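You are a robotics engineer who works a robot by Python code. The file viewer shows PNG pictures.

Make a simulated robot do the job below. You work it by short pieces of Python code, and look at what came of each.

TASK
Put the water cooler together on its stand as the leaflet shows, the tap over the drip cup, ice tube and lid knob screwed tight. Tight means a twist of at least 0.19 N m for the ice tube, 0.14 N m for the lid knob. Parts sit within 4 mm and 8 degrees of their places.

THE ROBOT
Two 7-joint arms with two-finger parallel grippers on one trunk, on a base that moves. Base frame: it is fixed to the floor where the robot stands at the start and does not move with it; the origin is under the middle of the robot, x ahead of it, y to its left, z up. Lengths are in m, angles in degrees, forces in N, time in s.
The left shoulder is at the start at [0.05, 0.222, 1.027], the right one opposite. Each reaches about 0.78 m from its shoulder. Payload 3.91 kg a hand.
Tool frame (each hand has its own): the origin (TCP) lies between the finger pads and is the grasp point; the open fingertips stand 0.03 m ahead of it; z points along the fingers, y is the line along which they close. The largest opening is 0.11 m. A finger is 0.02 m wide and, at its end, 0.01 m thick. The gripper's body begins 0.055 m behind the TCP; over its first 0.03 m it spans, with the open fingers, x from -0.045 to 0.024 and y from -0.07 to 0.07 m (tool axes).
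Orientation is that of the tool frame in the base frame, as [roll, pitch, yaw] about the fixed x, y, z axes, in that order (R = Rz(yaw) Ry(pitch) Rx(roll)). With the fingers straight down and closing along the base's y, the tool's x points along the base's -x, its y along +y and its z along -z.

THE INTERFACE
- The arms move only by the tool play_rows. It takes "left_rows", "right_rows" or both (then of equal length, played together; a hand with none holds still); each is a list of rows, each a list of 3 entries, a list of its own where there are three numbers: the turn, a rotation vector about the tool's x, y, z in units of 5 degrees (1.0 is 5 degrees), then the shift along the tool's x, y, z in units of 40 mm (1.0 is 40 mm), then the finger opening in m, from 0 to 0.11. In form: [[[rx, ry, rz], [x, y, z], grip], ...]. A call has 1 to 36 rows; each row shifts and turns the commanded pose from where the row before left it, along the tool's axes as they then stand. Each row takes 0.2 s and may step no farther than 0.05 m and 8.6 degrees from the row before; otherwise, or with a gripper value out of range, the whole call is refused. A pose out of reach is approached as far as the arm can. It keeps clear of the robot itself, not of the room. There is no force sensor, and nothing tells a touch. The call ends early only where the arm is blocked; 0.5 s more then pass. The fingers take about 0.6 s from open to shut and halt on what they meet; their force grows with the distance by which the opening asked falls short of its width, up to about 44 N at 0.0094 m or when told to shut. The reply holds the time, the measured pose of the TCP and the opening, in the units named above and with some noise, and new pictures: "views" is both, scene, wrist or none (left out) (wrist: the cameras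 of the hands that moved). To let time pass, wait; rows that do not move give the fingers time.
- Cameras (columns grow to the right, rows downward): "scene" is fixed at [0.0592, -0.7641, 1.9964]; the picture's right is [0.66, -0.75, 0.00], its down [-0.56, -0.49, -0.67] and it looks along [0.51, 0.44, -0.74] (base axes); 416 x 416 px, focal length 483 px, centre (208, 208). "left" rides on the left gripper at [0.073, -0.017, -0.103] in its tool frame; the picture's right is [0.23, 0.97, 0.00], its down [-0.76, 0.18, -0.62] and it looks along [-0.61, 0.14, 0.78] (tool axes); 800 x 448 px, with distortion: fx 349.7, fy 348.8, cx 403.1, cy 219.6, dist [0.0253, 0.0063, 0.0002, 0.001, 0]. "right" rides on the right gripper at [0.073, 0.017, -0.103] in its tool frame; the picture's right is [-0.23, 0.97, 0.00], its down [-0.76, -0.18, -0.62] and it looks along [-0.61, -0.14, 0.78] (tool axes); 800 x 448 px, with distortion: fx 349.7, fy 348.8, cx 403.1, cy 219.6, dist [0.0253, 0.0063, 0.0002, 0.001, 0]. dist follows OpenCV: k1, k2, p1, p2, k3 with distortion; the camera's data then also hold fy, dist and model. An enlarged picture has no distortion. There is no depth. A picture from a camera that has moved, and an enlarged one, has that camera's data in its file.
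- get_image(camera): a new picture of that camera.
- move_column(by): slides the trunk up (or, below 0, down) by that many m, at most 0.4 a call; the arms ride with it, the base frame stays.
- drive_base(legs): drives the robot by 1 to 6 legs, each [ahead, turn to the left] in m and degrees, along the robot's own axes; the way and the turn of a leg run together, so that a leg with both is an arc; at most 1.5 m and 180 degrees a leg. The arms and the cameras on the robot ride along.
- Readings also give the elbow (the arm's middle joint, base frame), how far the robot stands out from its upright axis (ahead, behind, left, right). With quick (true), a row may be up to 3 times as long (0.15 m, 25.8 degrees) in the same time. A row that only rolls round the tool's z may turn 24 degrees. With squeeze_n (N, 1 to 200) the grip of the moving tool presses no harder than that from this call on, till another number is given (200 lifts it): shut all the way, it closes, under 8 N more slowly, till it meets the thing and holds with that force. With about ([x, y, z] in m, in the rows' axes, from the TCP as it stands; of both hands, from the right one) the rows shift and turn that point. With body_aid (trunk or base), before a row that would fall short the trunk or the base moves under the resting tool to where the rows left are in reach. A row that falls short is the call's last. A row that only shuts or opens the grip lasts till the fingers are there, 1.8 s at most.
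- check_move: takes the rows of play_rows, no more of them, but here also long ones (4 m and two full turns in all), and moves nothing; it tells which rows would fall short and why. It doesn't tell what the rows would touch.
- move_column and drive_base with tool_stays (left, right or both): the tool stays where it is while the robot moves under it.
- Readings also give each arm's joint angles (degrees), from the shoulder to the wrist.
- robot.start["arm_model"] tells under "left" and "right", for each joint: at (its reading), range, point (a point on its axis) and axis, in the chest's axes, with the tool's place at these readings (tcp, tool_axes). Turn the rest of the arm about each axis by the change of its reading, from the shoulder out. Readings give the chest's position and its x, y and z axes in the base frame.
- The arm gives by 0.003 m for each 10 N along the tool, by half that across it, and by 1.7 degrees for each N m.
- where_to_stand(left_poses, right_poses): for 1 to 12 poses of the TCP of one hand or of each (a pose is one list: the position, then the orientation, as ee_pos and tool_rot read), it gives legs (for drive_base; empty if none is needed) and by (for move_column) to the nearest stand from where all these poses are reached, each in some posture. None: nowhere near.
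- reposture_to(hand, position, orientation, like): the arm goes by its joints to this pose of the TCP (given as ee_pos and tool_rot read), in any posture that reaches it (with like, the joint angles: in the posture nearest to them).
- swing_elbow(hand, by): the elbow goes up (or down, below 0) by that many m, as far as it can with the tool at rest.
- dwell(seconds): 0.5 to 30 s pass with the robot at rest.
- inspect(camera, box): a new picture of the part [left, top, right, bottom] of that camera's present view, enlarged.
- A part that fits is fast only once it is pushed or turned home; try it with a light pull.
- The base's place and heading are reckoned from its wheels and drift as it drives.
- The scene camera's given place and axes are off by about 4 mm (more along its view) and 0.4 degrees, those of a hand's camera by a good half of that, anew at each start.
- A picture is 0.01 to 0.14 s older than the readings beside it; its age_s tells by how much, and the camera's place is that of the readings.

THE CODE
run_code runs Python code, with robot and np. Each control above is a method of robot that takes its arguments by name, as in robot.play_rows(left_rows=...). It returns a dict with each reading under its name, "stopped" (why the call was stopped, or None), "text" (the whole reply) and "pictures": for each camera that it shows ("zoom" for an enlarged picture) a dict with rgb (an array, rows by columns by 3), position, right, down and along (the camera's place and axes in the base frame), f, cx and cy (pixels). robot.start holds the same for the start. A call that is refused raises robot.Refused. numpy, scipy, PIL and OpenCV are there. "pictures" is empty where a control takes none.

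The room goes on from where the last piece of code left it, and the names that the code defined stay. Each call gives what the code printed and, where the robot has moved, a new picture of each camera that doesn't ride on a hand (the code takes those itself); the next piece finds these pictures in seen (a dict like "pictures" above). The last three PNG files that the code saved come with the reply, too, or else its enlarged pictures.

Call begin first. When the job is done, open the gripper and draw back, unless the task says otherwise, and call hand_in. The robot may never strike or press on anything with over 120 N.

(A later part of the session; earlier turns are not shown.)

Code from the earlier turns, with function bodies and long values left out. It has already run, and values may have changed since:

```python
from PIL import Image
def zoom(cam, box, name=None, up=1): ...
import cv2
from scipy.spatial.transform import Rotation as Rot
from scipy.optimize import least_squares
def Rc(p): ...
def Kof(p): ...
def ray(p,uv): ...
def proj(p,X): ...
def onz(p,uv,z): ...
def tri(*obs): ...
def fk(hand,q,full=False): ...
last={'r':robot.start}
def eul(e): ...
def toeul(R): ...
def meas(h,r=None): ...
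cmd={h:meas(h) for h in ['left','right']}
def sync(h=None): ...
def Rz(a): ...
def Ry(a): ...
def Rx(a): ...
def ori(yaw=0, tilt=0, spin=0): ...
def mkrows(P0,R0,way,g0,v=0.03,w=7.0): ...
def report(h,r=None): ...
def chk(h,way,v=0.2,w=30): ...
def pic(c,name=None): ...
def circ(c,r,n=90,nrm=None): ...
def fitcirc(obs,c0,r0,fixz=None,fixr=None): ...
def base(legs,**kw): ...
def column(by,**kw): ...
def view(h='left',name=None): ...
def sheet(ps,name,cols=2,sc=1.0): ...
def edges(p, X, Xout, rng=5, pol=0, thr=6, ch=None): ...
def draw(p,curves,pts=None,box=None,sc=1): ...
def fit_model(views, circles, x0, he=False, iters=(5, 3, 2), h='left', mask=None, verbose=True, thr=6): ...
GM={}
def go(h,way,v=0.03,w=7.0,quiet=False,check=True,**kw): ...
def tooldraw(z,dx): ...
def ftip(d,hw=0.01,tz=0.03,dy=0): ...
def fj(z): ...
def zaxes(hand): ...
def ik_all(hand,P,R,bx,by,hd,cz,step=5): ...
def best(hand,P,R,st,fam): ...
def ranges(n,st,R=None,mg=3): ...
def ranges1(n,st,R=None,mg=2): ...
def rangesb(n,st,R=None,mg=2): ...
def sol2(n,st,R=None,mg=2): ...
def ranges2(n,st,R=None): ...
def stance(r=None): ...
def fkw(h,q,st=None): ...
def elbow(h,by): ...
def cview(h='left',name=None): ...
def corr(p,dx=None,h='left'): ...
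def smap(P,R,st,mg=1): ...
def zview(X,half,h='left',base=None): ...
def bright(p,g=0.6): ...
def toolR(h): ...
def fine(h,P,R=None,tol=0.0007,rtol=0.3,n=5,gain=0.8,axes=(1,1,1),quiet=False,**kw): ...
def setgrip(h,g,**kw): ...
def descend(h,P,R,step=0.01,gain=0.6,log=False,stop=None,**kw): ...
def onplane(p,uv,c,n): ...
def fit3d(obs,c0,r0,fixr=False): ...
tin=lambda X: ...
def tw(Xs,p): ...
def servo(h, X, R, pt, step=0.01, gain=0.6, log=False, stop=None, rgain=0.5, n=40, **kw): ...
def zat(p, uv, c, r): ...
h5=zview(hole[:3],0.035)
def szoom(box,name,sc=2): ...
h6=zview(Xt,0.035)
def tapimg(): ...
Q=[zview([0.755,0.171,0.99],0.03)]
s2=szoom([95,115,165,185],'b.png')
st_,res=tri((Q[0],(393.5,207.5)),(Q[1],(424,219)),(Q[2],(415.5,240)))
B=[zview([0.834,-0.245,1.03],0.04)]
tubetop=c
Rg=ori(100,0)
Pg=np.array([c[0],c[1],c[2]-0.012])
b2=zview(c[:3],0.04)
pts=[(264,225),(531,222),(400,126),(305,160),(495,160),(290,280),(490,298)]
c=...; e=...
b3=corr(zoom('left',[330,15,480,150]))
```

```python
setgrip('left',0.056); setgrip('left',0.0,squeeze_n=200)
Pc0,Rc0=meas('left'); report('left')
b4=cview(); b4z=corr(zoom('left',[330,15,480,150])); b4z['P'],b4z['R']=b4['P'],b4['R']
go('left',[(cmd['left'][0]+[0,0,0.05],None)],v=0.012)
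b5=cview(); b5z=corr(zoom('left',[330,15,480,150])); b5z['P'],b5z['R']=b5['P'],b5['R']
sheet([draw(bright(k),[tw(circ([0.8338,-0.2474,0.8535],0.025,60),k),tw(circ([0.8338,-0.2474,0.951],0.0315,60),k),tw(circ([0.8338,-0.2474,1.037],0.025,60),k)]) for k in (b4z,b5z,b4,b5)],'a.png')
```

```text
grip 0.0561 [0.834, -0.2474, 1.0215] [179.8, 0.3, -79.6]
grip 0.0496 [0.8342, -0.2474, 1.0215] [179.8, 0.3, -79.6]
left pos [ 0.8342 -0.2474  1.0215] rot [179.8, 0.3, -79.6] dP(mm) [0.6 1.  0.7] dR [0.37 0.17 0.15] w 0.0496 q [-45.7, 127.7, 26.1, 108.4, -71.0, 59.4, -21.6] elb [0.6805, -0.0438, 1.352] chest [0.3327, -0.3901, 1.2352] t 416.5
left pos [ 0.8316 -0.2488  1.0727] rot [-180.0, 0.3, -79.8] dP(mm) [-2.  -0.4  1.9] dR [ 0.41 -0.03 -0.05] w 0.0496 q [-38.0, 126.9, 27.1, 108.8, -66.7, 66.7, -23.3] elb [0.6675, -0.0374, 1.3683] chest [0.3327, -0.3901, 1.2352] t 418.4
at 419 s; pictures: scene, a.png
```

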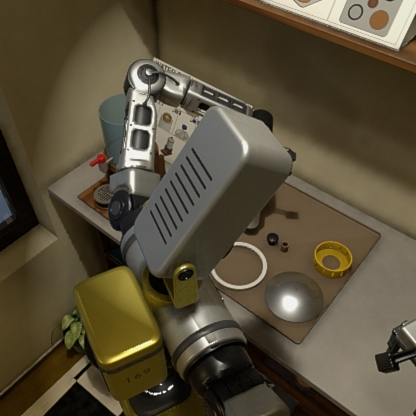

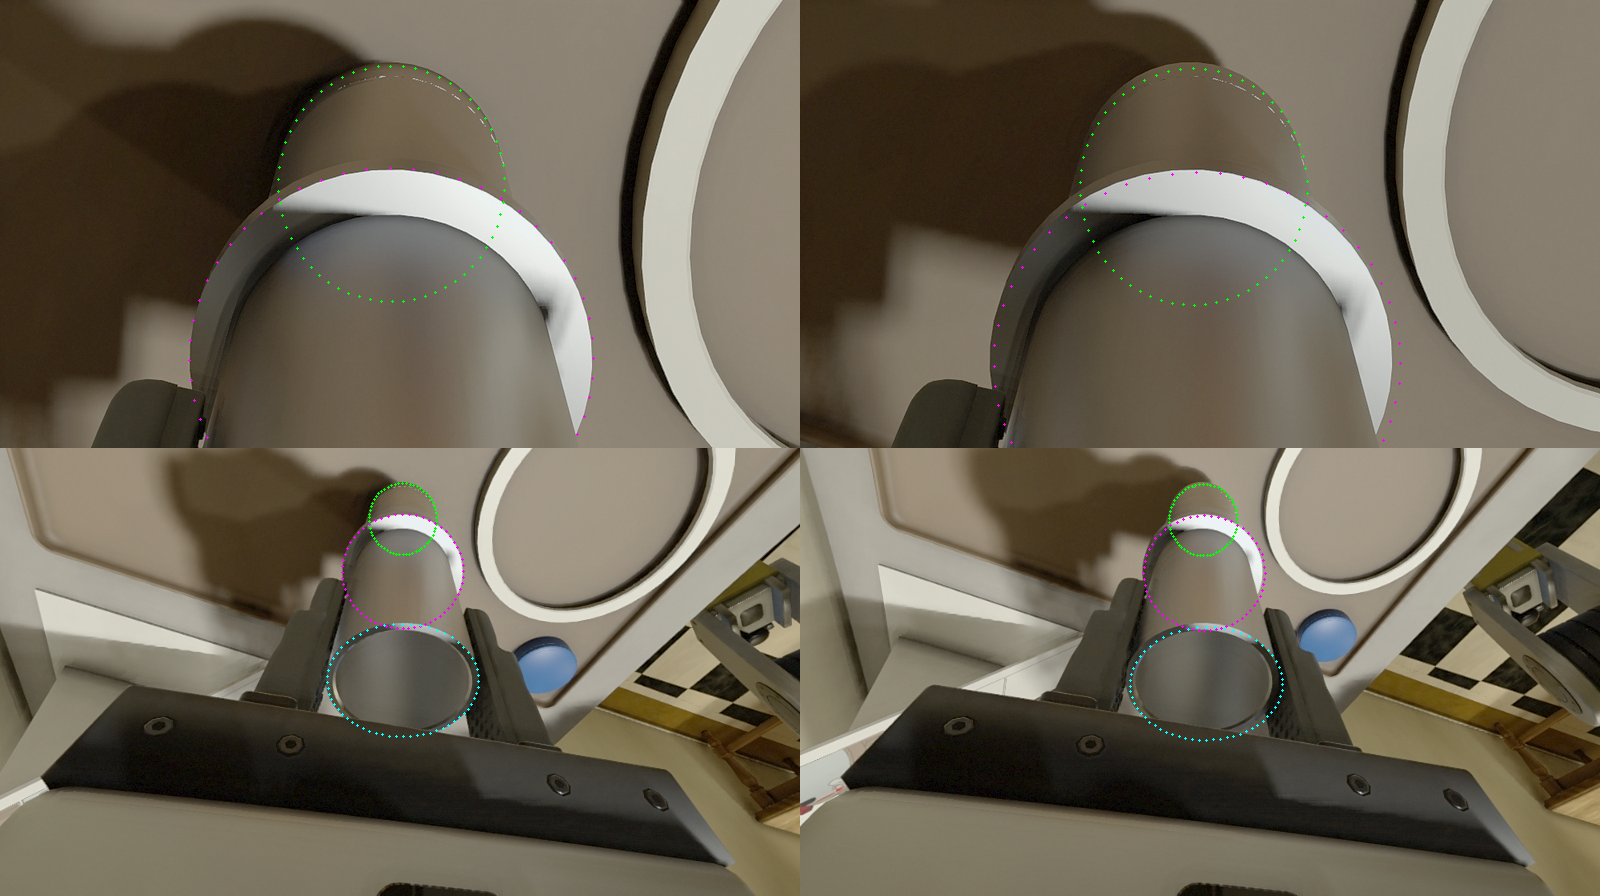

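```python
tube_in=Rc0.T@(np.array([0.8338,-0.2477,0.8535])-Pc0); tube_ax=Rc0.T@np.array([0,0,-1.]); print(tube_in,tube_ax)
def upright(yaw): return Rz(yaw-(toeul(Rc0)[2]+180))@Rc0
go('left',[([0.83,-0.22,1.16],upright(120)),([0.80,-0.07,1.22],upright(170)),([0.78,0.0,1.335],upright(200))],v=0.025)
go('left',[([0.758,0.171,1.335],upright(230))],v=0.02)
r=last['r']; print(r['text'])
b6=cview()
sheet([draw(bright(b6,0.8),[circ([0.7577,0.1714,1.145],0.075),circ([0.7577,0.1714,0.9815],0.0716)])],'a.png')
```

```text
[ 0.0011 -0.0001  0.168 ] [ 0.0052 -0.0035  1.    ]
left pos [0.7827 0.0012 1.3368] rot [-179.9, 0.5, 20.1] dP(mm) [2.7 1.2 1.8] dR [0.21 0.29 0.1 ] w 0.0496 q [16.6, 131.3, -7.7, 77.7, -52.3, 108.8, 27.2] elb [0.5109, 0.0162, 1.4275] chest [0.3329, -0.39, 1.2348] t 423.0
left pos [0.7579 0.1712 1.3343] rot [179.8, 0.1, 50.1] dP(mm) [-0.1  0.2 -0.7] dR [ 0.15 -0.13  0.1 ] w 0.0496 q [11.5, 127.8, -22.6, 43.4, -57.7, 111.0, 20.2] elb [0.5381, 0.0232, 1.4153] chest [0.3322, -0.3917, 1.2354] t 425.3
clock: 425.3
left_ee_pos: [0.7579, 0.1712, 1.3343]
left_tool_rot: [179.8, 0.1, 50.1]
left_gripper_width: 0.0496
left_joint angles: [11.5, 127.8, -22.6, 43.4, -57.7, 111.0, 20.2]
left_elbow: [0.5381, 0.0232, 1.4153]
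right_ee_pos: [0.518, -0.8105, 1.2408]
right_tool_rot: [-179.9, 4.7, 157.7]
right_gripper_width: 0.11
right_joint angles: [-7.6, 115.5, 35.0, 116.8, 121.8, -96.1, 39.4]
right_elbow: [0.2292, -0.8729, 1.3725]
left joints allow a turn about the tool's z of: [190.0, -160.0]
trunk travel left (down, up): [-0.477, 0.005]
robot x, y, heading: [0.3331, -0.3945, -21.8]
stands out: [0.368, 0.293, 0.782, 0.559]
chest position: [0.3322, -0.3917, 1.2354]
chest axes: [[0.9272, -0.3746, -0.0002], [0.3746, 0.9272, -0.0002], [0.0003, 0.0001, 1.0]]
at 426 s; pictures: scene, a.png
```

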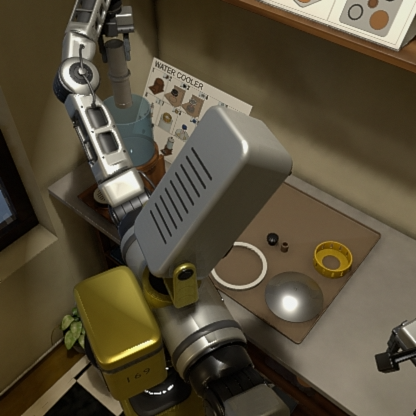

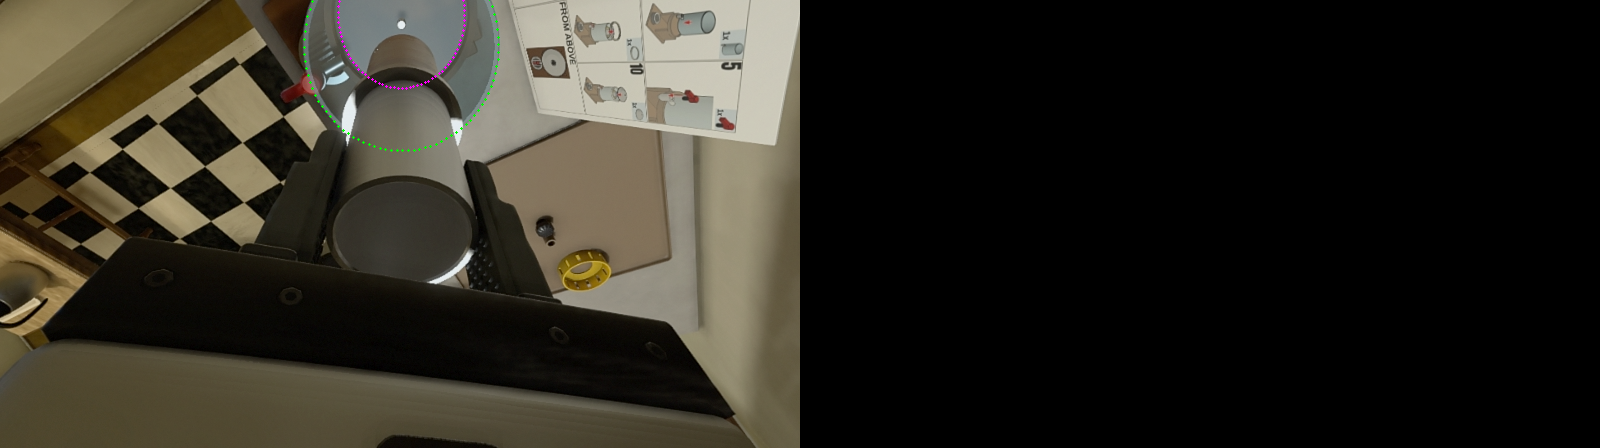

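```python
go('left',[([0.758,0.171,1.20],upright(260))],v=0.02,w=8)
go('left',[(None,upright(335))],w=8)
elbow('left',-0.06); sync('left')
Ru=upright(335); Xs=np.array([0.7577,0.1714,0.993])
servo('left',Xs+[0,0,0.005],Ru,tube_in,step=0.01,log=True,stop=0.006)
b7=zview([*Xs[:2],0.99],0.085)
sheet([draw(bright(b7,0.7),[circ([*Xs[:2],0.9815],0.0716),circ(b7['P']+b7['R']@tube_in,0.025,60)])],'a.png',1,1.6)
s3=szoom([95,115,165,185],'b.png')
```

```text
left pos [0.7584 0.1728 1.1999] rot [179.9, 0.4, 79.7] dP(mm) [ 0.4  1.8 -0.1] dR [-0.08  0.12 -0.3 ] w 0.0496 q [30.4, 124.4, -46.8, 69.3, -58.6, 90.7, 59.2] elb [0.4962, 0.0551, 1.3768] chest [0.3321, -0.3917, 1.2355] t 427.7
left pos [0.7572 0.1715 1.2012] rot [179.8, 0.2, 154.9] dP(mm) [-0.8  0.5  1.2] dR [ 0.04  0.09 -0.1 ] w 0.0496 q [20.5, 130.4, -51.2, 70.3, -46.3, 83.4, 129.4] elb [0.5024, 0.034, 1.407] chest [0.3321, -0.3917, 1.235] t 430.0
left pos [0.7573 0.1717 1.2016] rot [179.8, 0.2, 154.8] dP(mm) [-0.7  0.7  1.6] dR [ 0.04  0.09 -0.2 ] w 0.0496 q [39.6, 120.4, -45.1, 70.4, -67.8, 96.2, 137.7] elb [0.4875, 0.0708, 1.3508] chest [0.3322, -0.3914, 1.2355] t 431.1
 z 1.0209 lag -2.7 xy [-1.  -0.6] rot [ 0.04  0.09 -0.2 ]
 z 1.0135 lag -0.1 xy [-0.5  0.5] rot [-0.05  0.13  0.2 ]
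 z 1.0044 lag 0.8 xy [0.4 0.3] rot [-0.05  0.13  0.2 ]
 z 0.9968 lag -0.4 xy [0.4 1.6] rot [ 0.23 -0.22  0.  ]
at 435 s; pictures: scene, a.png, b.png
```

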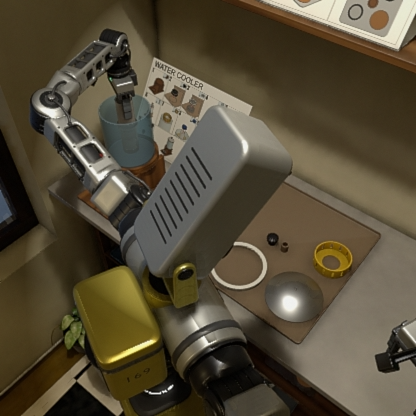

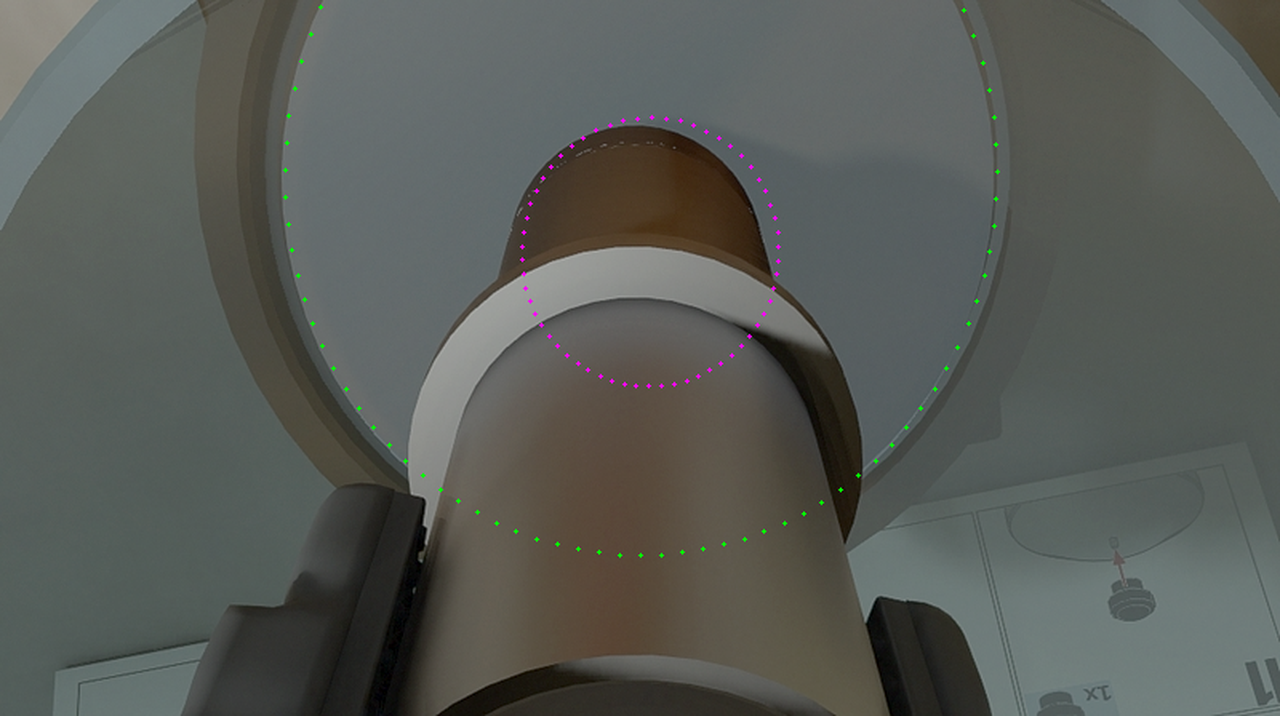

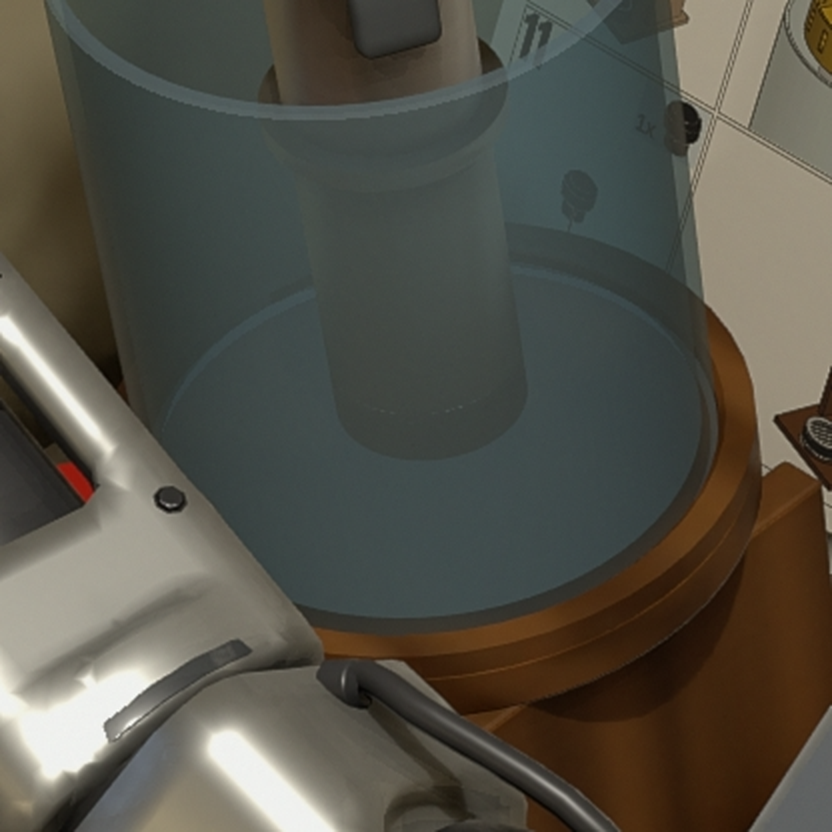

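```python
for nm,p in [('b4',b4),('b5',b5),('b6',b6),('b7full',b7['full']),('b7',b7),('h5',h5),('h6',h6),('Q0',Q[0]),('Q2',Q[2])]:
    print(nm,np.round(p['R'].T@(p['position']-p['P'])*1000,2),np.round(np.degrees(Rot.from_matrix((b4['R'].T@Rc(b4)).T@p['R'].T@Rc(p)).as_rotvec()),2),np.round(proj(p,p['P']+p['R']@tube_in),1))
b8=cview(); b8z=corr(zoom('left',[330,15,480,150]))
sheet([bright(b5z),bright(b8z)],'a.png')
print(b7['f'],b7['cx'],b7['cy'],b7['along'],b7['full']['along'],b7['right'],b7['full']['right'])
```

```text
b4 [  75.98  -17.37 -102.66] [-0. -0.  0.] [402.5  72.5]
b5 [  75.81  -18.8  -101.23] [0.02 0.16 0.11] [403.2  73.5]
b6 [  76.11  -17.73 -101.41] [0.04 0.12 0.04] [402.1  73.6]
b7full [  73.22  -19.57 -102.68] [0.1  0.01 0.09] [406.   70.1]
b7 [  73.22  -19.57 -102.68] [0.1  0.01 0.09] [406.1 162.5]
h5 [  74.88  -16.91 -102.75] [0.07 0.07 0.09] [502.5 161.5]
h6 [  75.6   -16.05 -100.38] [0.05 0.01 0.03] [408.  -27.1]
Q0 [  75.78  -18.43 -100.77] [ 0.05  0.15 -0.04] [413.  345.3]
Q2 [  74.39  -20.22 -101.07] [0.06 0.2  0.01] [415.4 337. ]
827.7 399.3 515.6 [ 0.6177 -0.1223 -0.7768] [ 0.6177 -0.1223 -0.7768] [0.2038 0.979  0.0079] [0.2038 0.979  0.0079]
at 435 s; pictures: scene, a.png
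```

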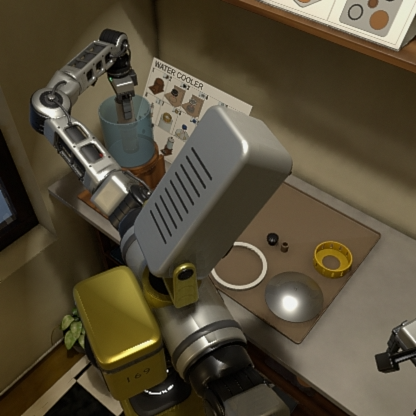

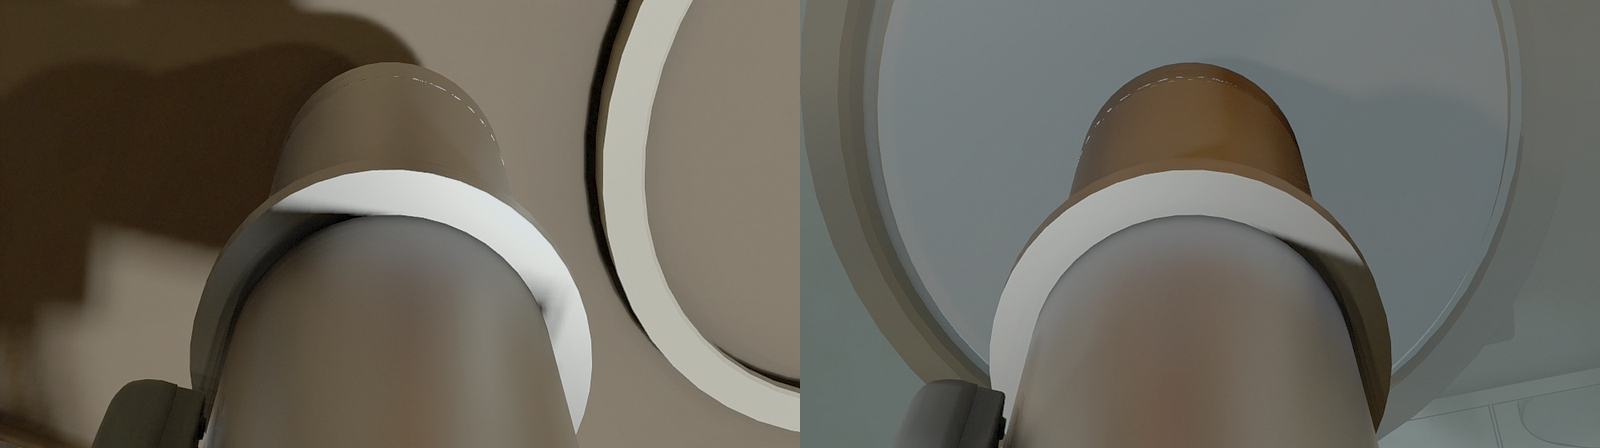

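```python
def track(ref,img,box):
    a=ref[box[1]:box[3],box[0]:box[2]].astype(np.float32).mean(2); b=img.astype(np.float32).mean(2)
    m=cv2.matchTemplate(cv2.GaussianBlur(b,(0,0),0.8),cv2.GaussianBlur(ref.astype(np.float32).mean(2),(0,0),0.8)[box[1]:box[3],box[0]:box[2]],cv2.TM_CCOEFF_NORMED)
    y,x=np.unravel_index(np.argmax(m),m.shape)
    def par(u,v,w): return 0.5*(u-w)/(u-2*v+w)
    fx=par(m[y,x-1],m[y,x],m[y,x+1]) if 0<x<m.shape[1]-1 else 0; fy=par(m[y-1,x],m[y,x],m[y+1,x]) if 0<y<m.shape[0]-1 else 0
    return np.array([x+fx-box[0],y+fy-box[1]]),m[y,x]
BX=[85,50,155,120]
ref=szoom(BX,'b.png'); sc_mm=np.dot(np.array([0.758,0.171,1.22])-ref['position'],ref['along'])/ref['f']*1000; print(sc_mm)
u=np.array(ref['right']); P00=meas('left')[0]; c00=pic('left')['position']; tot=0
for d in [1,1,1,-1,-1,-1,-1,-1,-1,1,1,1,0,0]:
    go('left',[(cmd['left'][0]+u*d*0.001,None)],quiet=True,check=False); tot+=d
    s=szoom(BX,None); t,sc=track(ref['rgb'],s['rgb'],[140,130,290,250]); cp=pic('left')['position']
    print(tot,'true',np.round(t*sc_mm,2),'reading',np.round((meas('left')[0]-P00)@np.array([u,ref['down']]).T*1000,2),'cam',np.round((cp-c00)@np.array([u,ref['down']]).T*1000,2),round(float(sc),3),last['r']['chest position'])
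```

```text
0.46701009225413403
1 true [ 1.03 -0.4 ] reading [ 1.16 -0.35] cam [-0.12 -0.84] 0.999 [0.3321, -0.3917, 1.2357]
2 true [ 1.69 -0.19] reading [ 1.66 -0.53] cam [0.82 0.11] 0.994 [0.3321, -0.3916, 1.2357]
3 true [2.52 0.04] reading [2.58 0.27] cam [2.14 1.36] 0.998 [0.3322, -0.3917, 1.2357]
2 true [1.82 0.14] reading [1.81 0.3 ] cam [ 0.71 -0.1 ] 0.997 [0.332, -0.3918, 1.2357]
1 true [2.32 0.12] reading [1.95 0.29] cam [ 0.77 -0.23] 0.998 [0.332, -0.3919, 1.2357]
0 true [0.91 0.08] reading [ 1.23 -0.7 ] cam [-0.44  0.35] 0.999 [0.3321, -0.3919, 1.2357]
-1 true [-1.17  1.  ] reading [-1.1   0.56] cam [-2.98  1.47] 0.997 [0.3321, -0.3917, 1.2357]
-2 true [-2.02 -0.16] reading [-1.02  0.29] cam [-3.49 -0.39] 0.996 [0.3321, -0.3917, 1.2357]
-3 true [-3.58  0.41] reading [-3.39 -1.04] cam [-4.95  0.14] 0.998 [0.3321, -0.3916, 1.2357]
-2 true [-2.13  0.47] reading [-2.53  1.07] cam [-3.63  1.14] 0.998 [0.3321, -0.3917, 1.2357]
-1 true [-1.76  0.5 ] reading [-1.04  0.88] cam [-2.17  0.8 ] 0.999 [0.3322, -0.3917, 1.2357]
0 true [-0.44  1.02] reading [0.86 0.2 ] cam [-0.84  1.43] 0.999 [0.3321, -0.3917, 1.2357]
0 true [-0.38  0.85] reading [ 0.77 -0.29] cam [-1.    1.07] 0.998 [0.3321, -0.3916, 1.2357]
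0 true [-0.3   0.52] reading [ 0.77 -0.23] cam [-0.85  1.06] 0.998 [0.3321, -0.3917, 1.2357]
at 442 s; pictures: scene, b.png
```

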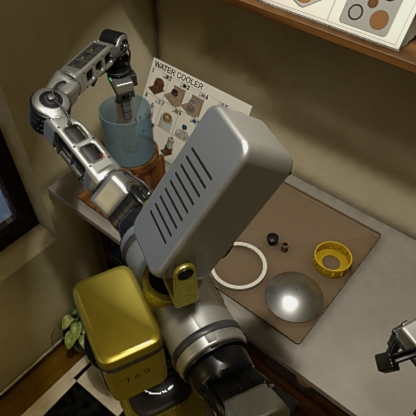

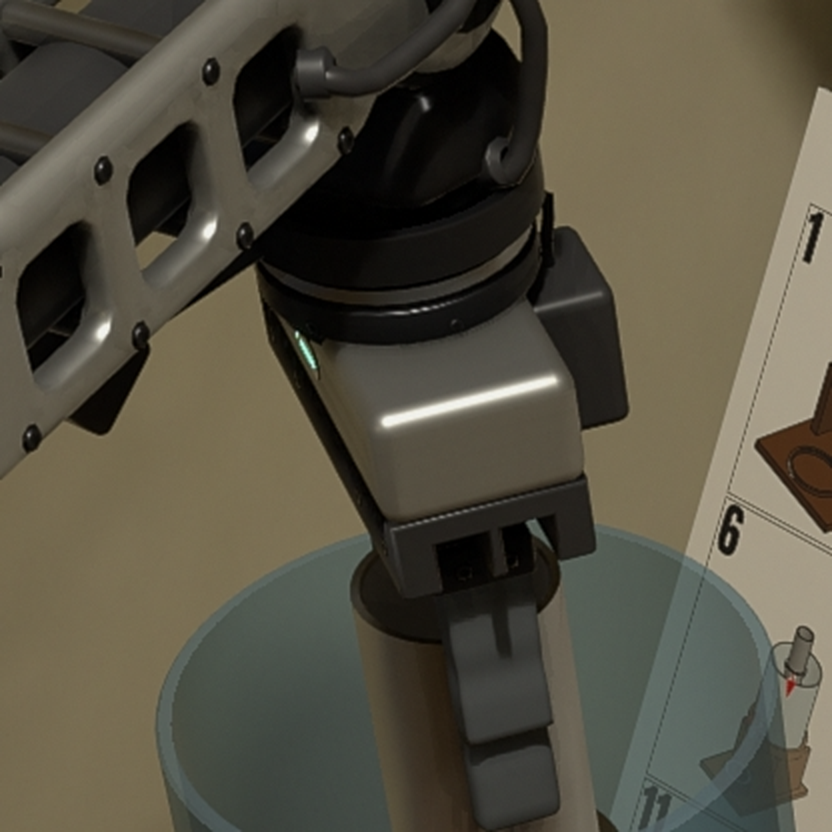

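```python
def fitarc(p,c,r,rng=(6,3),pol=0,thr=3,sel=None,free_r=False,ch=None,n=180,mask=None):
    # fit the centre (x,y) of a level circle at fixed height in one picture
    c=np.array(c,float)
    for g in rng:
        uv,idx=edges(p,circ(c,r,n),circ(c,r+1e-3,n),g,pol,thr,ch)
        if sel is not None:
            d=circ([0,0,0],1,n)[idx]; toc=(p['position']-c)*[1,1,0]; toc/=np.linalg.norm(toc); uv=uv[sel(d@toc)]
        if mask is not None: uv=uv[mask(uv)]
        X=np.atleast_2d(onz(p,uv,c[2]))
        f=lambda x:(np.hypot(X[:,0]-x[0],X[:,1]-x[1])-(x[2] if free_r else r))*1000
        s=least_squares(f,[c[0],c[1],r],loss='cauchy',f_scale=0.2,x_scale=1e-3); c[:2]=s.x[:2]
        if free_r: r=s.x[2]
    return c,r,uv,np.median(np.abs(s.fun))
TUBEBOX=[270,0,535,150]
cam_tube=Rc(b4).T@(np.array([0.8338,-0.2477,0.8535])-b4['position'])
def tube_err(show=None):
    last['r']=robot.dwell(seconds=0.5); z=corr(zoom('left',TUBEBOX))
    tb=z['position']+Rc(z)@cam_tube
    ct,rt,uv1,e1=fitarc(z,tb,0.025,(8,3),0,3,sel=lambda d:d>0.15)
    cf,rf,uv2,e2=fitarc(z,[tb[0],tb[1],0.9815],0.0716,(7,3),0,2,sel=lambda d:d>-0.72,free_r=True)
    print('tube',ct,'(pred',np.round((tb-ct)*1000,1),len(uv1),round(e1,2),') floor',cf[:2],round(rf,4),len(uv2),round(e2,2),'ERR mm',np.round((cf-ct)[:2]*1000,2))
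    if show: sheet([draw(bright(z,0.7),[circ(cf,rf),circ(ct,0.025,60)],np.r_[uv1,uv2])],show,1,1.6)
    return np.r_[(cf-ct)[:2],0]
e=tube_err('a.png')
s3=szoom([95,115,165,185],None)
# scene: tube silhouette against the stud's place
a=bright(s3,0.7)['rgb'].astype(float); b=s2['rgb']
im=cv2.resize(((a+bright(s2,0.7)['rgb'])/2).astype(np.uint8)[130:270,140:290],None,fx=6,fy=6,interpolation=cv2.INTER_CUBIC); Image.fromarray(im).save('b.png')
```

```text
tube [0.7576 0.1697 0.996 ] (pred [0.5 0.2 0. ] 82 0.03 ) floor [0.7575 0.1709] 0.0715 76 0.03 ERR mm [-0.03  1.25]
at 443 s; pictures: scene, a.png, b.png
```

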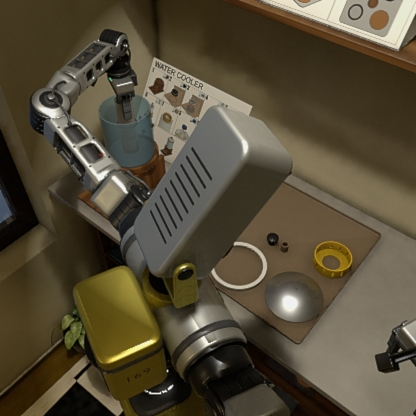

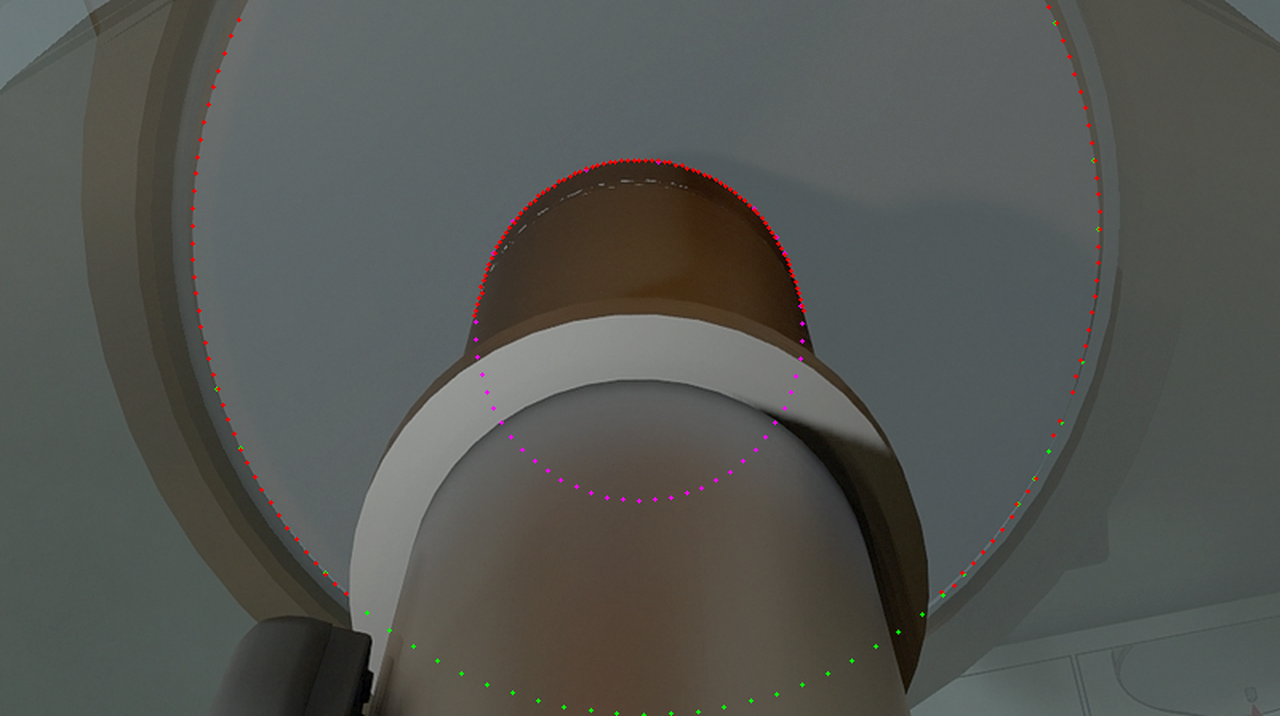

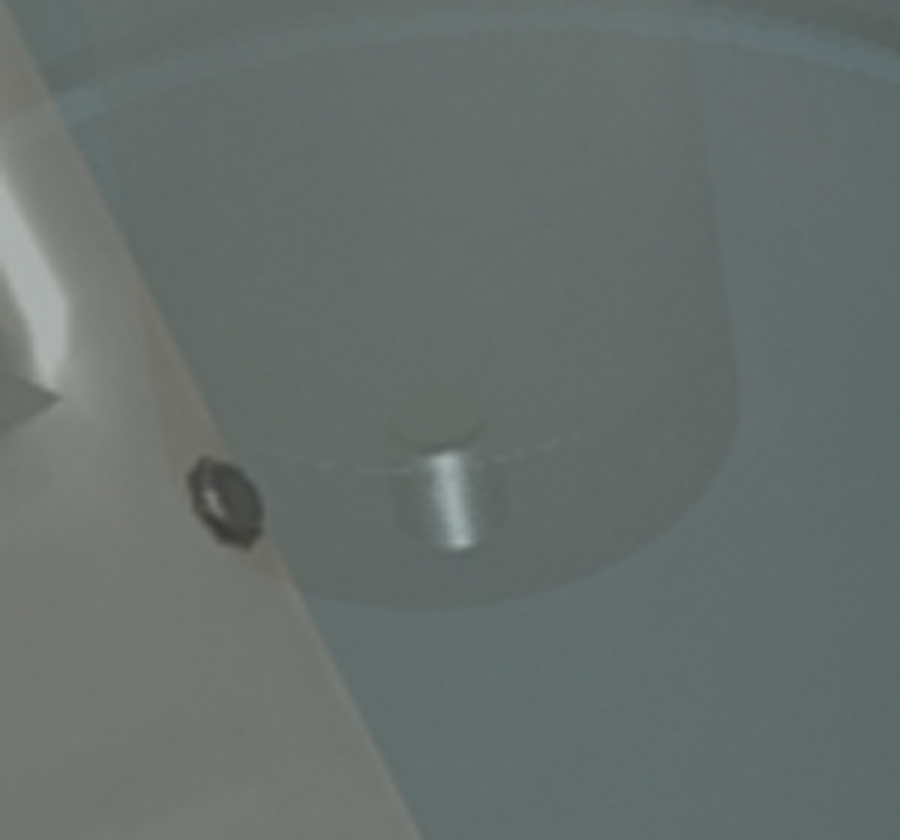

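```python
def nudge(h,d,**kw):
    return go(h,[(cmd[h][0]+np.array(d,float),None)],quiet=True,check=False,v=0.005,**kw)
nudge('left',e); e=tube_err()
for i in range(8):
    nudge('left',0.7*e+[0,0,-0.002]); e=tube_err()
    P,R=meas('left'); lag=(P[2]-cmd['left'][0][2])*1000
    print('   bottom z %.4f lag %.1f'%((P+R@tube_in)[2],lag),np.round(np.degrees(Rot.from_matrix(R@Ru.T).as_rotvec()),2))
    if lag>2.5: break
s4=szoom([95,115,165,185],'b.png')
```

```text
tube [0.7576 0.1709 0.9959] (pred [0.5 0.2 0. ] 82 0.03 ) floor [0.7572 0.1706] 0.0715 77 0.03 ERR mm [-0.37 -0.3 ]
tube [0.7573 0.171  0.9927] (pred [0.4 0.2 0. ] 82 0.02 ) floor [0.7571 0.171 ] 0.0714 80 0.03 ERR mm [-0.17  0.  ]
   bottom z 0.9957 lag 0.5 [ 0.31 -0.04  0.  ]
tube [0.7562 0.1723 0.9904] (pred [0.4 0.2 0. ] 82 0.03 ) floor [0.7559 0.1722] 0.0713 80 0.03 ERR mm [-0.27 -0.09]
   bottom z 0.9925 lag -0.7 [ 0.31 -0.04  0.  ]
tube [0.7569 0.1723 0.9882] (pred [0.6 0.2 0. ] 82 0.02 ) floor [0.7569 0.1722] 0.0713 80 0.03 ERR mm [ 0.01 -0.16]
   bottom z 0.9917 lag 0.5 [ 0.09 -0.04  0.1 ]
tube [0.7571 0.1708 0.9877] (pred [0.6 0.2 0. ] 82 0.02 ) floor [0.7578 0.1707] 0.0716 83 0.03 ERR mm [ 0.73 -0.08]
   bottom z 0.9891 lag -0.1 [0.  0.  0.1]
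tube [0.7571 0.1707 0.9877] (pred [0.6 0.2 0. ] 82 0.03 ) floor [0.7578 0.1706] 0.0716 83 0.03 ERR mm [ 0.73 -0.06]
   bottom z 0.9891 lag 1.9 [0.  0.  0.1]
tube [0.7571 0.1706 0.9877] (pred [0.6 0.2 0. ] 82 0.02 ) floor [0.7579 0.1706] 0.0717 83 0.03 ERR mm [ 0.75 -0.07]
   bottom z 0.9890 lag 3.8 [0.  0.  0.1]
at 450 s; pictures: scene, b.png
```

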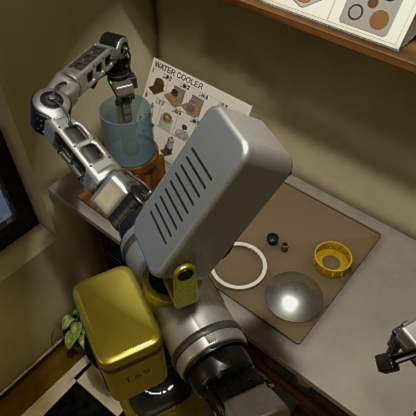

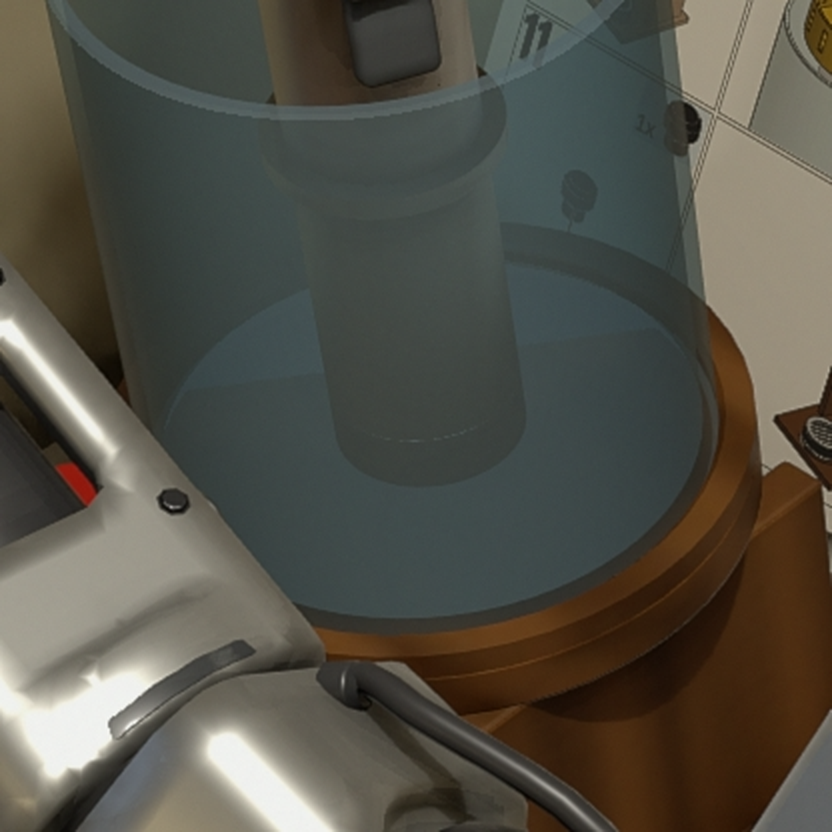

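```python
BX2=[95,115,165,185]
tref=szoom(BX2,None)
def tube_drop():
    s=szoom(BX2,None); t,sc=track(tref['rgb'],s['rgb'],[175,222,270,255])
    return t[1]*0.52/0.72, t[0]*0.52, sc, s
def tap_angle(p):
    img=p['rgb'].astype(float); red=(img[...,0]-np.maximum(img[...,1],img[...,2]))/(img.sum(2)/3+10)
    X=np.array([0.7575,0.171,1.034])+0.128*np.array([[np.cos(a),np.sin(a),0] for a in np.radians(np.arange(150,211,3))])
    uv=proj(p,X); m=np.zeros(img.shape[:2],np.uint8)
    for u_ in uv:
        if abs(u_).max()<2000: cv2.circle(m,(int(u_[0]),int(u_[1])),22,1,-1)
    return m,red
def spin(h,deg,dz=0,**kw):
    return go(h,[(cmd[h][0]+[0,0,dz],Rz(deg)@cmd[h][1])],quiet=True,check=False,w=6,**kw)
def yawlag(h='left'):
    return np.degrees(Rot.from_matrix(meas(h)[1]@cmd[h][1].T).as_rotvec())
LOG=[]
def tstep(deg,dz):
    spin('left',deg,dz); d,lat,sc,s=tube_drop(); P,R=meas('left'); p=corr(pic('left'))
    LOG.append((p,s)); print('yaw %.0f drop %.2f lat %.2f (%.2f) z %.4f lag %.1f'%((toeul(R)[2]+180)%360,d,lat,sc,(P+R@tube_in)[2],(P[2]-cmd['left'][0][2])*1000),'rotlag',np.round(yawlag(),2),'xy',np.round((P-cmd['left'][0])[:2]*1000,1),'q7',last['r']['left_joint angles'][6]); return d
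nudge('left',[-0.0005,0,0.001])
for i in range(5): tstep(-22,-0.0001)
sheet([bright(l[0],0.7) for l in LOG[1::2]]+[bright(LOG[-1][0],0.7),LOG[-1][1]],'a.png')
```

```text
yaw 313 drop 0.02 lat 0.05 (1.00) z 0.9891 lag 3.0 rotlag [-0.   0.   0.6] xy [-1.4  1.1] q7 117.7
yaw 291 drop 0.15 lat 0.56 (0.98) z 0.9889 lag 2.9 rotlag [0.06 0.13 0.5 ] xy [-0.9  1.4] q7 96.0
yaw 269 drop 0.45 lat 0.12 (0.99) z 0.9888 lag 2.9 rotlag [0.2 0.1 0.4] xy [-0.8  1.3] q7 73.9
yaw 247 drop 0.64 lat 0.22 (0.99) z 0.9879 lag 2.1 rotlag [ 0.22  0.01 -0.  ] xy [-0.6  0.2] q7 51.9
yaw 225 drop 1.25 lat 0.51 (0.98) z 0.9896 lag 3.9 rotlag [0.21 0.07 0.5 ] xy [-0.9 -0.6] q7 30.9
at 456 s; pictures: scene, a.png
```

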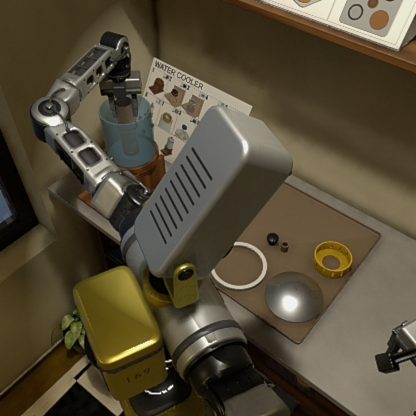

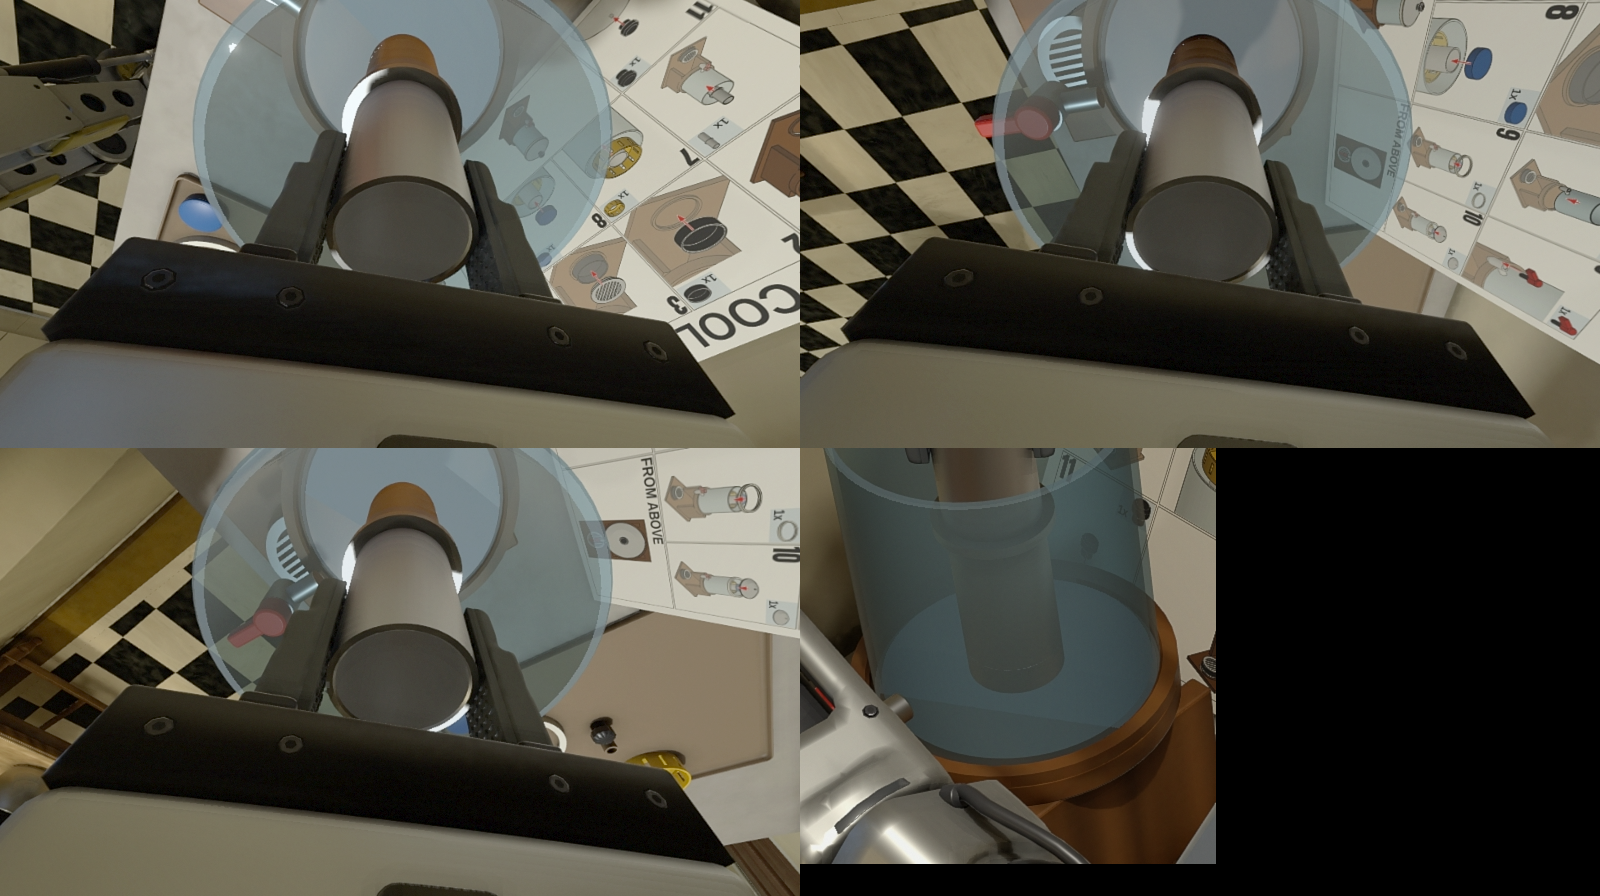

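```python
pref=LOG[-1][1]
def pipe(s):
    t,sc=track(pref['rgb'],s['rgb'],[92,246,120,278]); return np.round(t,1),round(float(sc),2)
def tstep(deg,dz):
    spin('left',deg,dz); d,lat,sc,s=tube_drop(); P,R=meas('left'); p=corr(pic('left'))
    LOG.append((p,s)); pt_,ps_=pipe(s)
    print('yaw %.0f drop %.2f lat %.2f z %.4f lag %.1f'%((toeul(R)[2]+180)%360,d,lat,(P+R@tube_in)[2],(P[2]-cmd['left'][0][2])*1000),'rotlag',np.round(yawlag(),2),'pipe',pt_,ps_,'q7',last['r']['left_joint angles'][6]); return d,pt_,ps_
for i in range(9):
    d,pt_,ps_=tstep(-20,-0.00015)
    if ps_>0.8 and np.abs(pt_).max()>3: break
sheet([bright(LOG[k][0],0.7) for k in (-5,-3,-1)]+[LOG[-1][1]],'a.png')
```

```text
yaw 205 drop 1.51 lat 0.65 z 0.9895 lag 4.0 rotlag [ 0.13 -0.05  0.3 ] pipe [-0.3  0.2] 0.99 q7 11.0
yaw 185 drop 1.56 lat 0.67 z 0.9894 lag 4.0 rotlag [ 0.12 -0.19 -0.1 ] pipe [-0.6  0.4] 0.98 q7 -9.4
yaw 165 drop 1.63 lat 0.68 z 0.9893 lag 4.1 rotlag [ 0.1  -0.03  0.4 ] pipe [-4.7  3.4] 0.84 q7 -28.7
at 459 s; pictures: scene, a.png
```

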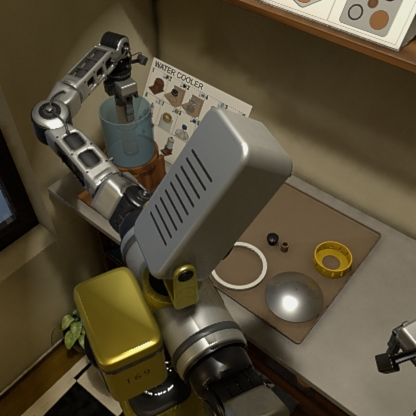

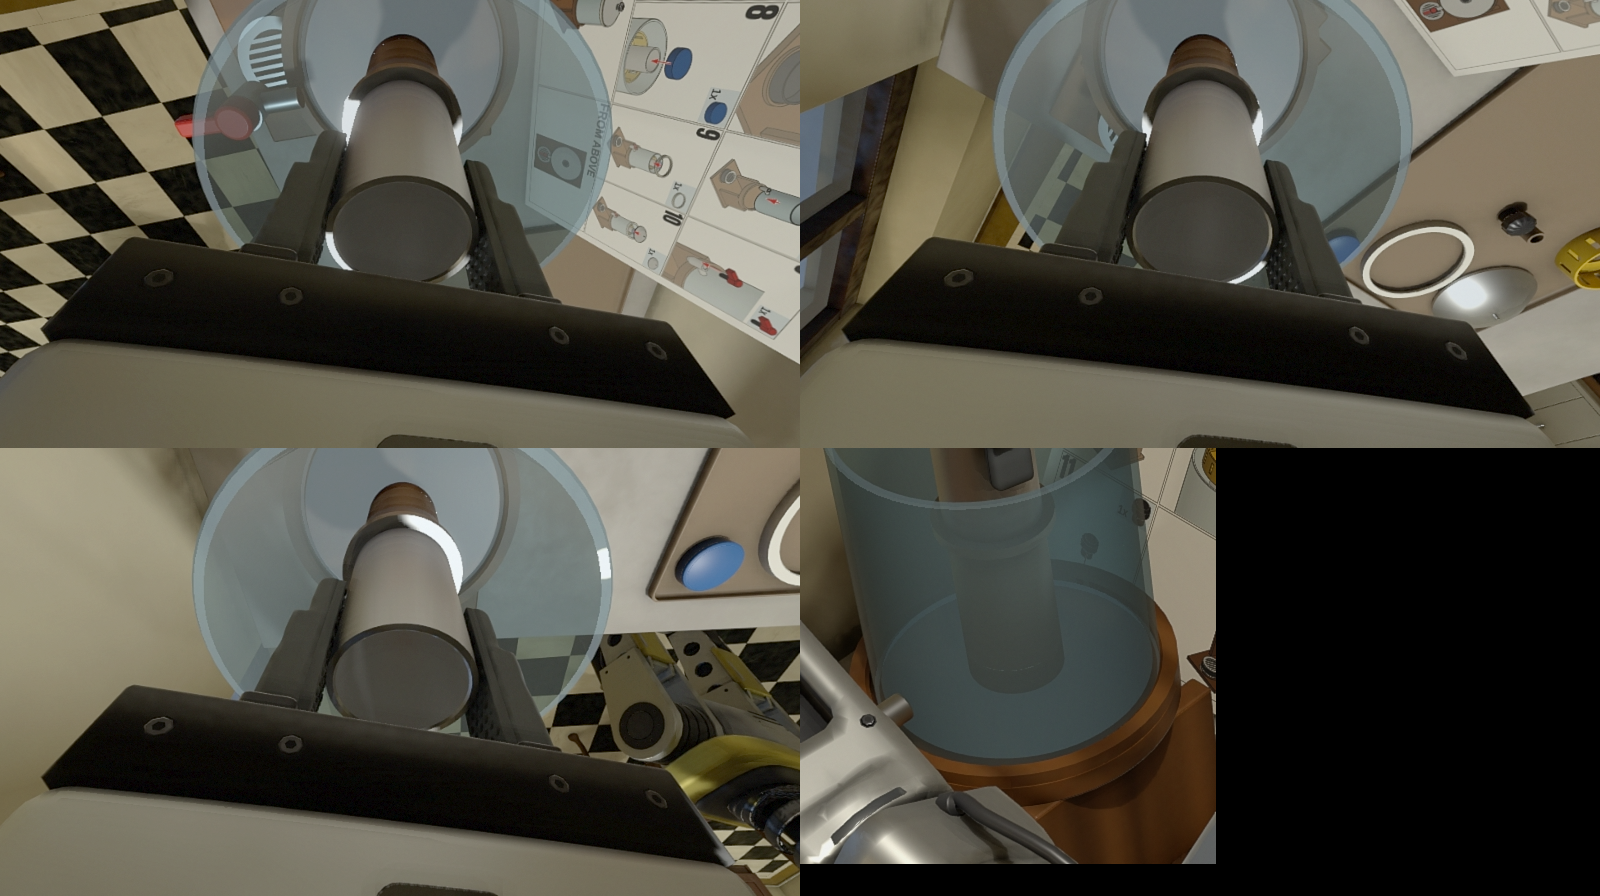

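```python
def tube_gap(show=None,z=None,quiet=False):
    if z is None: z=corr(zoom('left',TUBEBOX))
    tb=z['position']+Rc(z)@cam_tube
    ct,rt,uv1,e1=fitarc(z,tb,0.025,(8,3),0,3,sel=lambda d:d>0.15)
    zf=0.9815
    cf,rf,uv2,e2=fitarc(z,[tb[0],tb[1],zf],0.0715,(7,3),0,2,sel=lambda d:d>-0.72,free_r=True)
    k=0.0715/rf; cf2=z['position']+(cf-z['position'])*k
    gap=(ct[2]-cf2[2])*1000; off=(ct-cf2)[:2]*1000
    if not quiet: print('gap %.2f'%gap,'tube-floor xy',np.round(off,2),'n',len(uv1),len(uv2),round(e1,2),round(e2,2),'inhand',np.round((tb-ct)*1000,1))
    if show: sheet([draw(bright(z,0.7),[circ(cf,rf),circ(ct,0.025,60)],np.r_[uv1,uv2])],show,1,1.6)
    return gap,off
tube_gap('a.png')
def rim_rel(p):
    c,r,uv,e=fitarc(p,[0.7575,0.171,1.145],0.0753,(5,2),0,4,sel=lambda d:d>-0.55,free_r=True,mask=lambda uv:GM['left'][uv[:,1].astype(int),uv[:,0].astype(int)]==0)
    c2=(c-p['position'])*0.0753/r; tb=Rc(p)@cam_tube
    return np.round((tb-c2)*1000,2),len(uv),round(e,2)
print(rim_rel(b8))
for p,s in LOG: print(rim_rel(p))
```

```text
gap 4.88 tube-floor xy [ 0.62 -0.01] n 81 82 0.03 0.02 inhand [-0.5 -0.2  0. ]
(array([   1.74,   -0.31, -150.12]), 56, np.float64(0.06))
(array([   0.71,    0.25, -159.1 ]), 48, np.float64(0.04))
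(array([   0.39,    0.12, -159.15]), 45, np.float64(0.02))
(array([  -0.08,    0.04, -158.53]), 45, np.float64(0.07))
(array([   0.99,    0.86, -160.  ]), 37, np.float64(0.12))
(array([  -0.02,    0.09, -158.64]), 45, np.float64(0.06))
(array([  -0.33,   -0.53, -158.98]), 44, np.float64(0.08))
(array([   0.12,   -0.04, -159.2 ]), 50, np.float64(0.1))
(array([   0.41,   -0.07, -159.53]), 42, np.float64(0.06))
at 459 s; pictures: a.png
```

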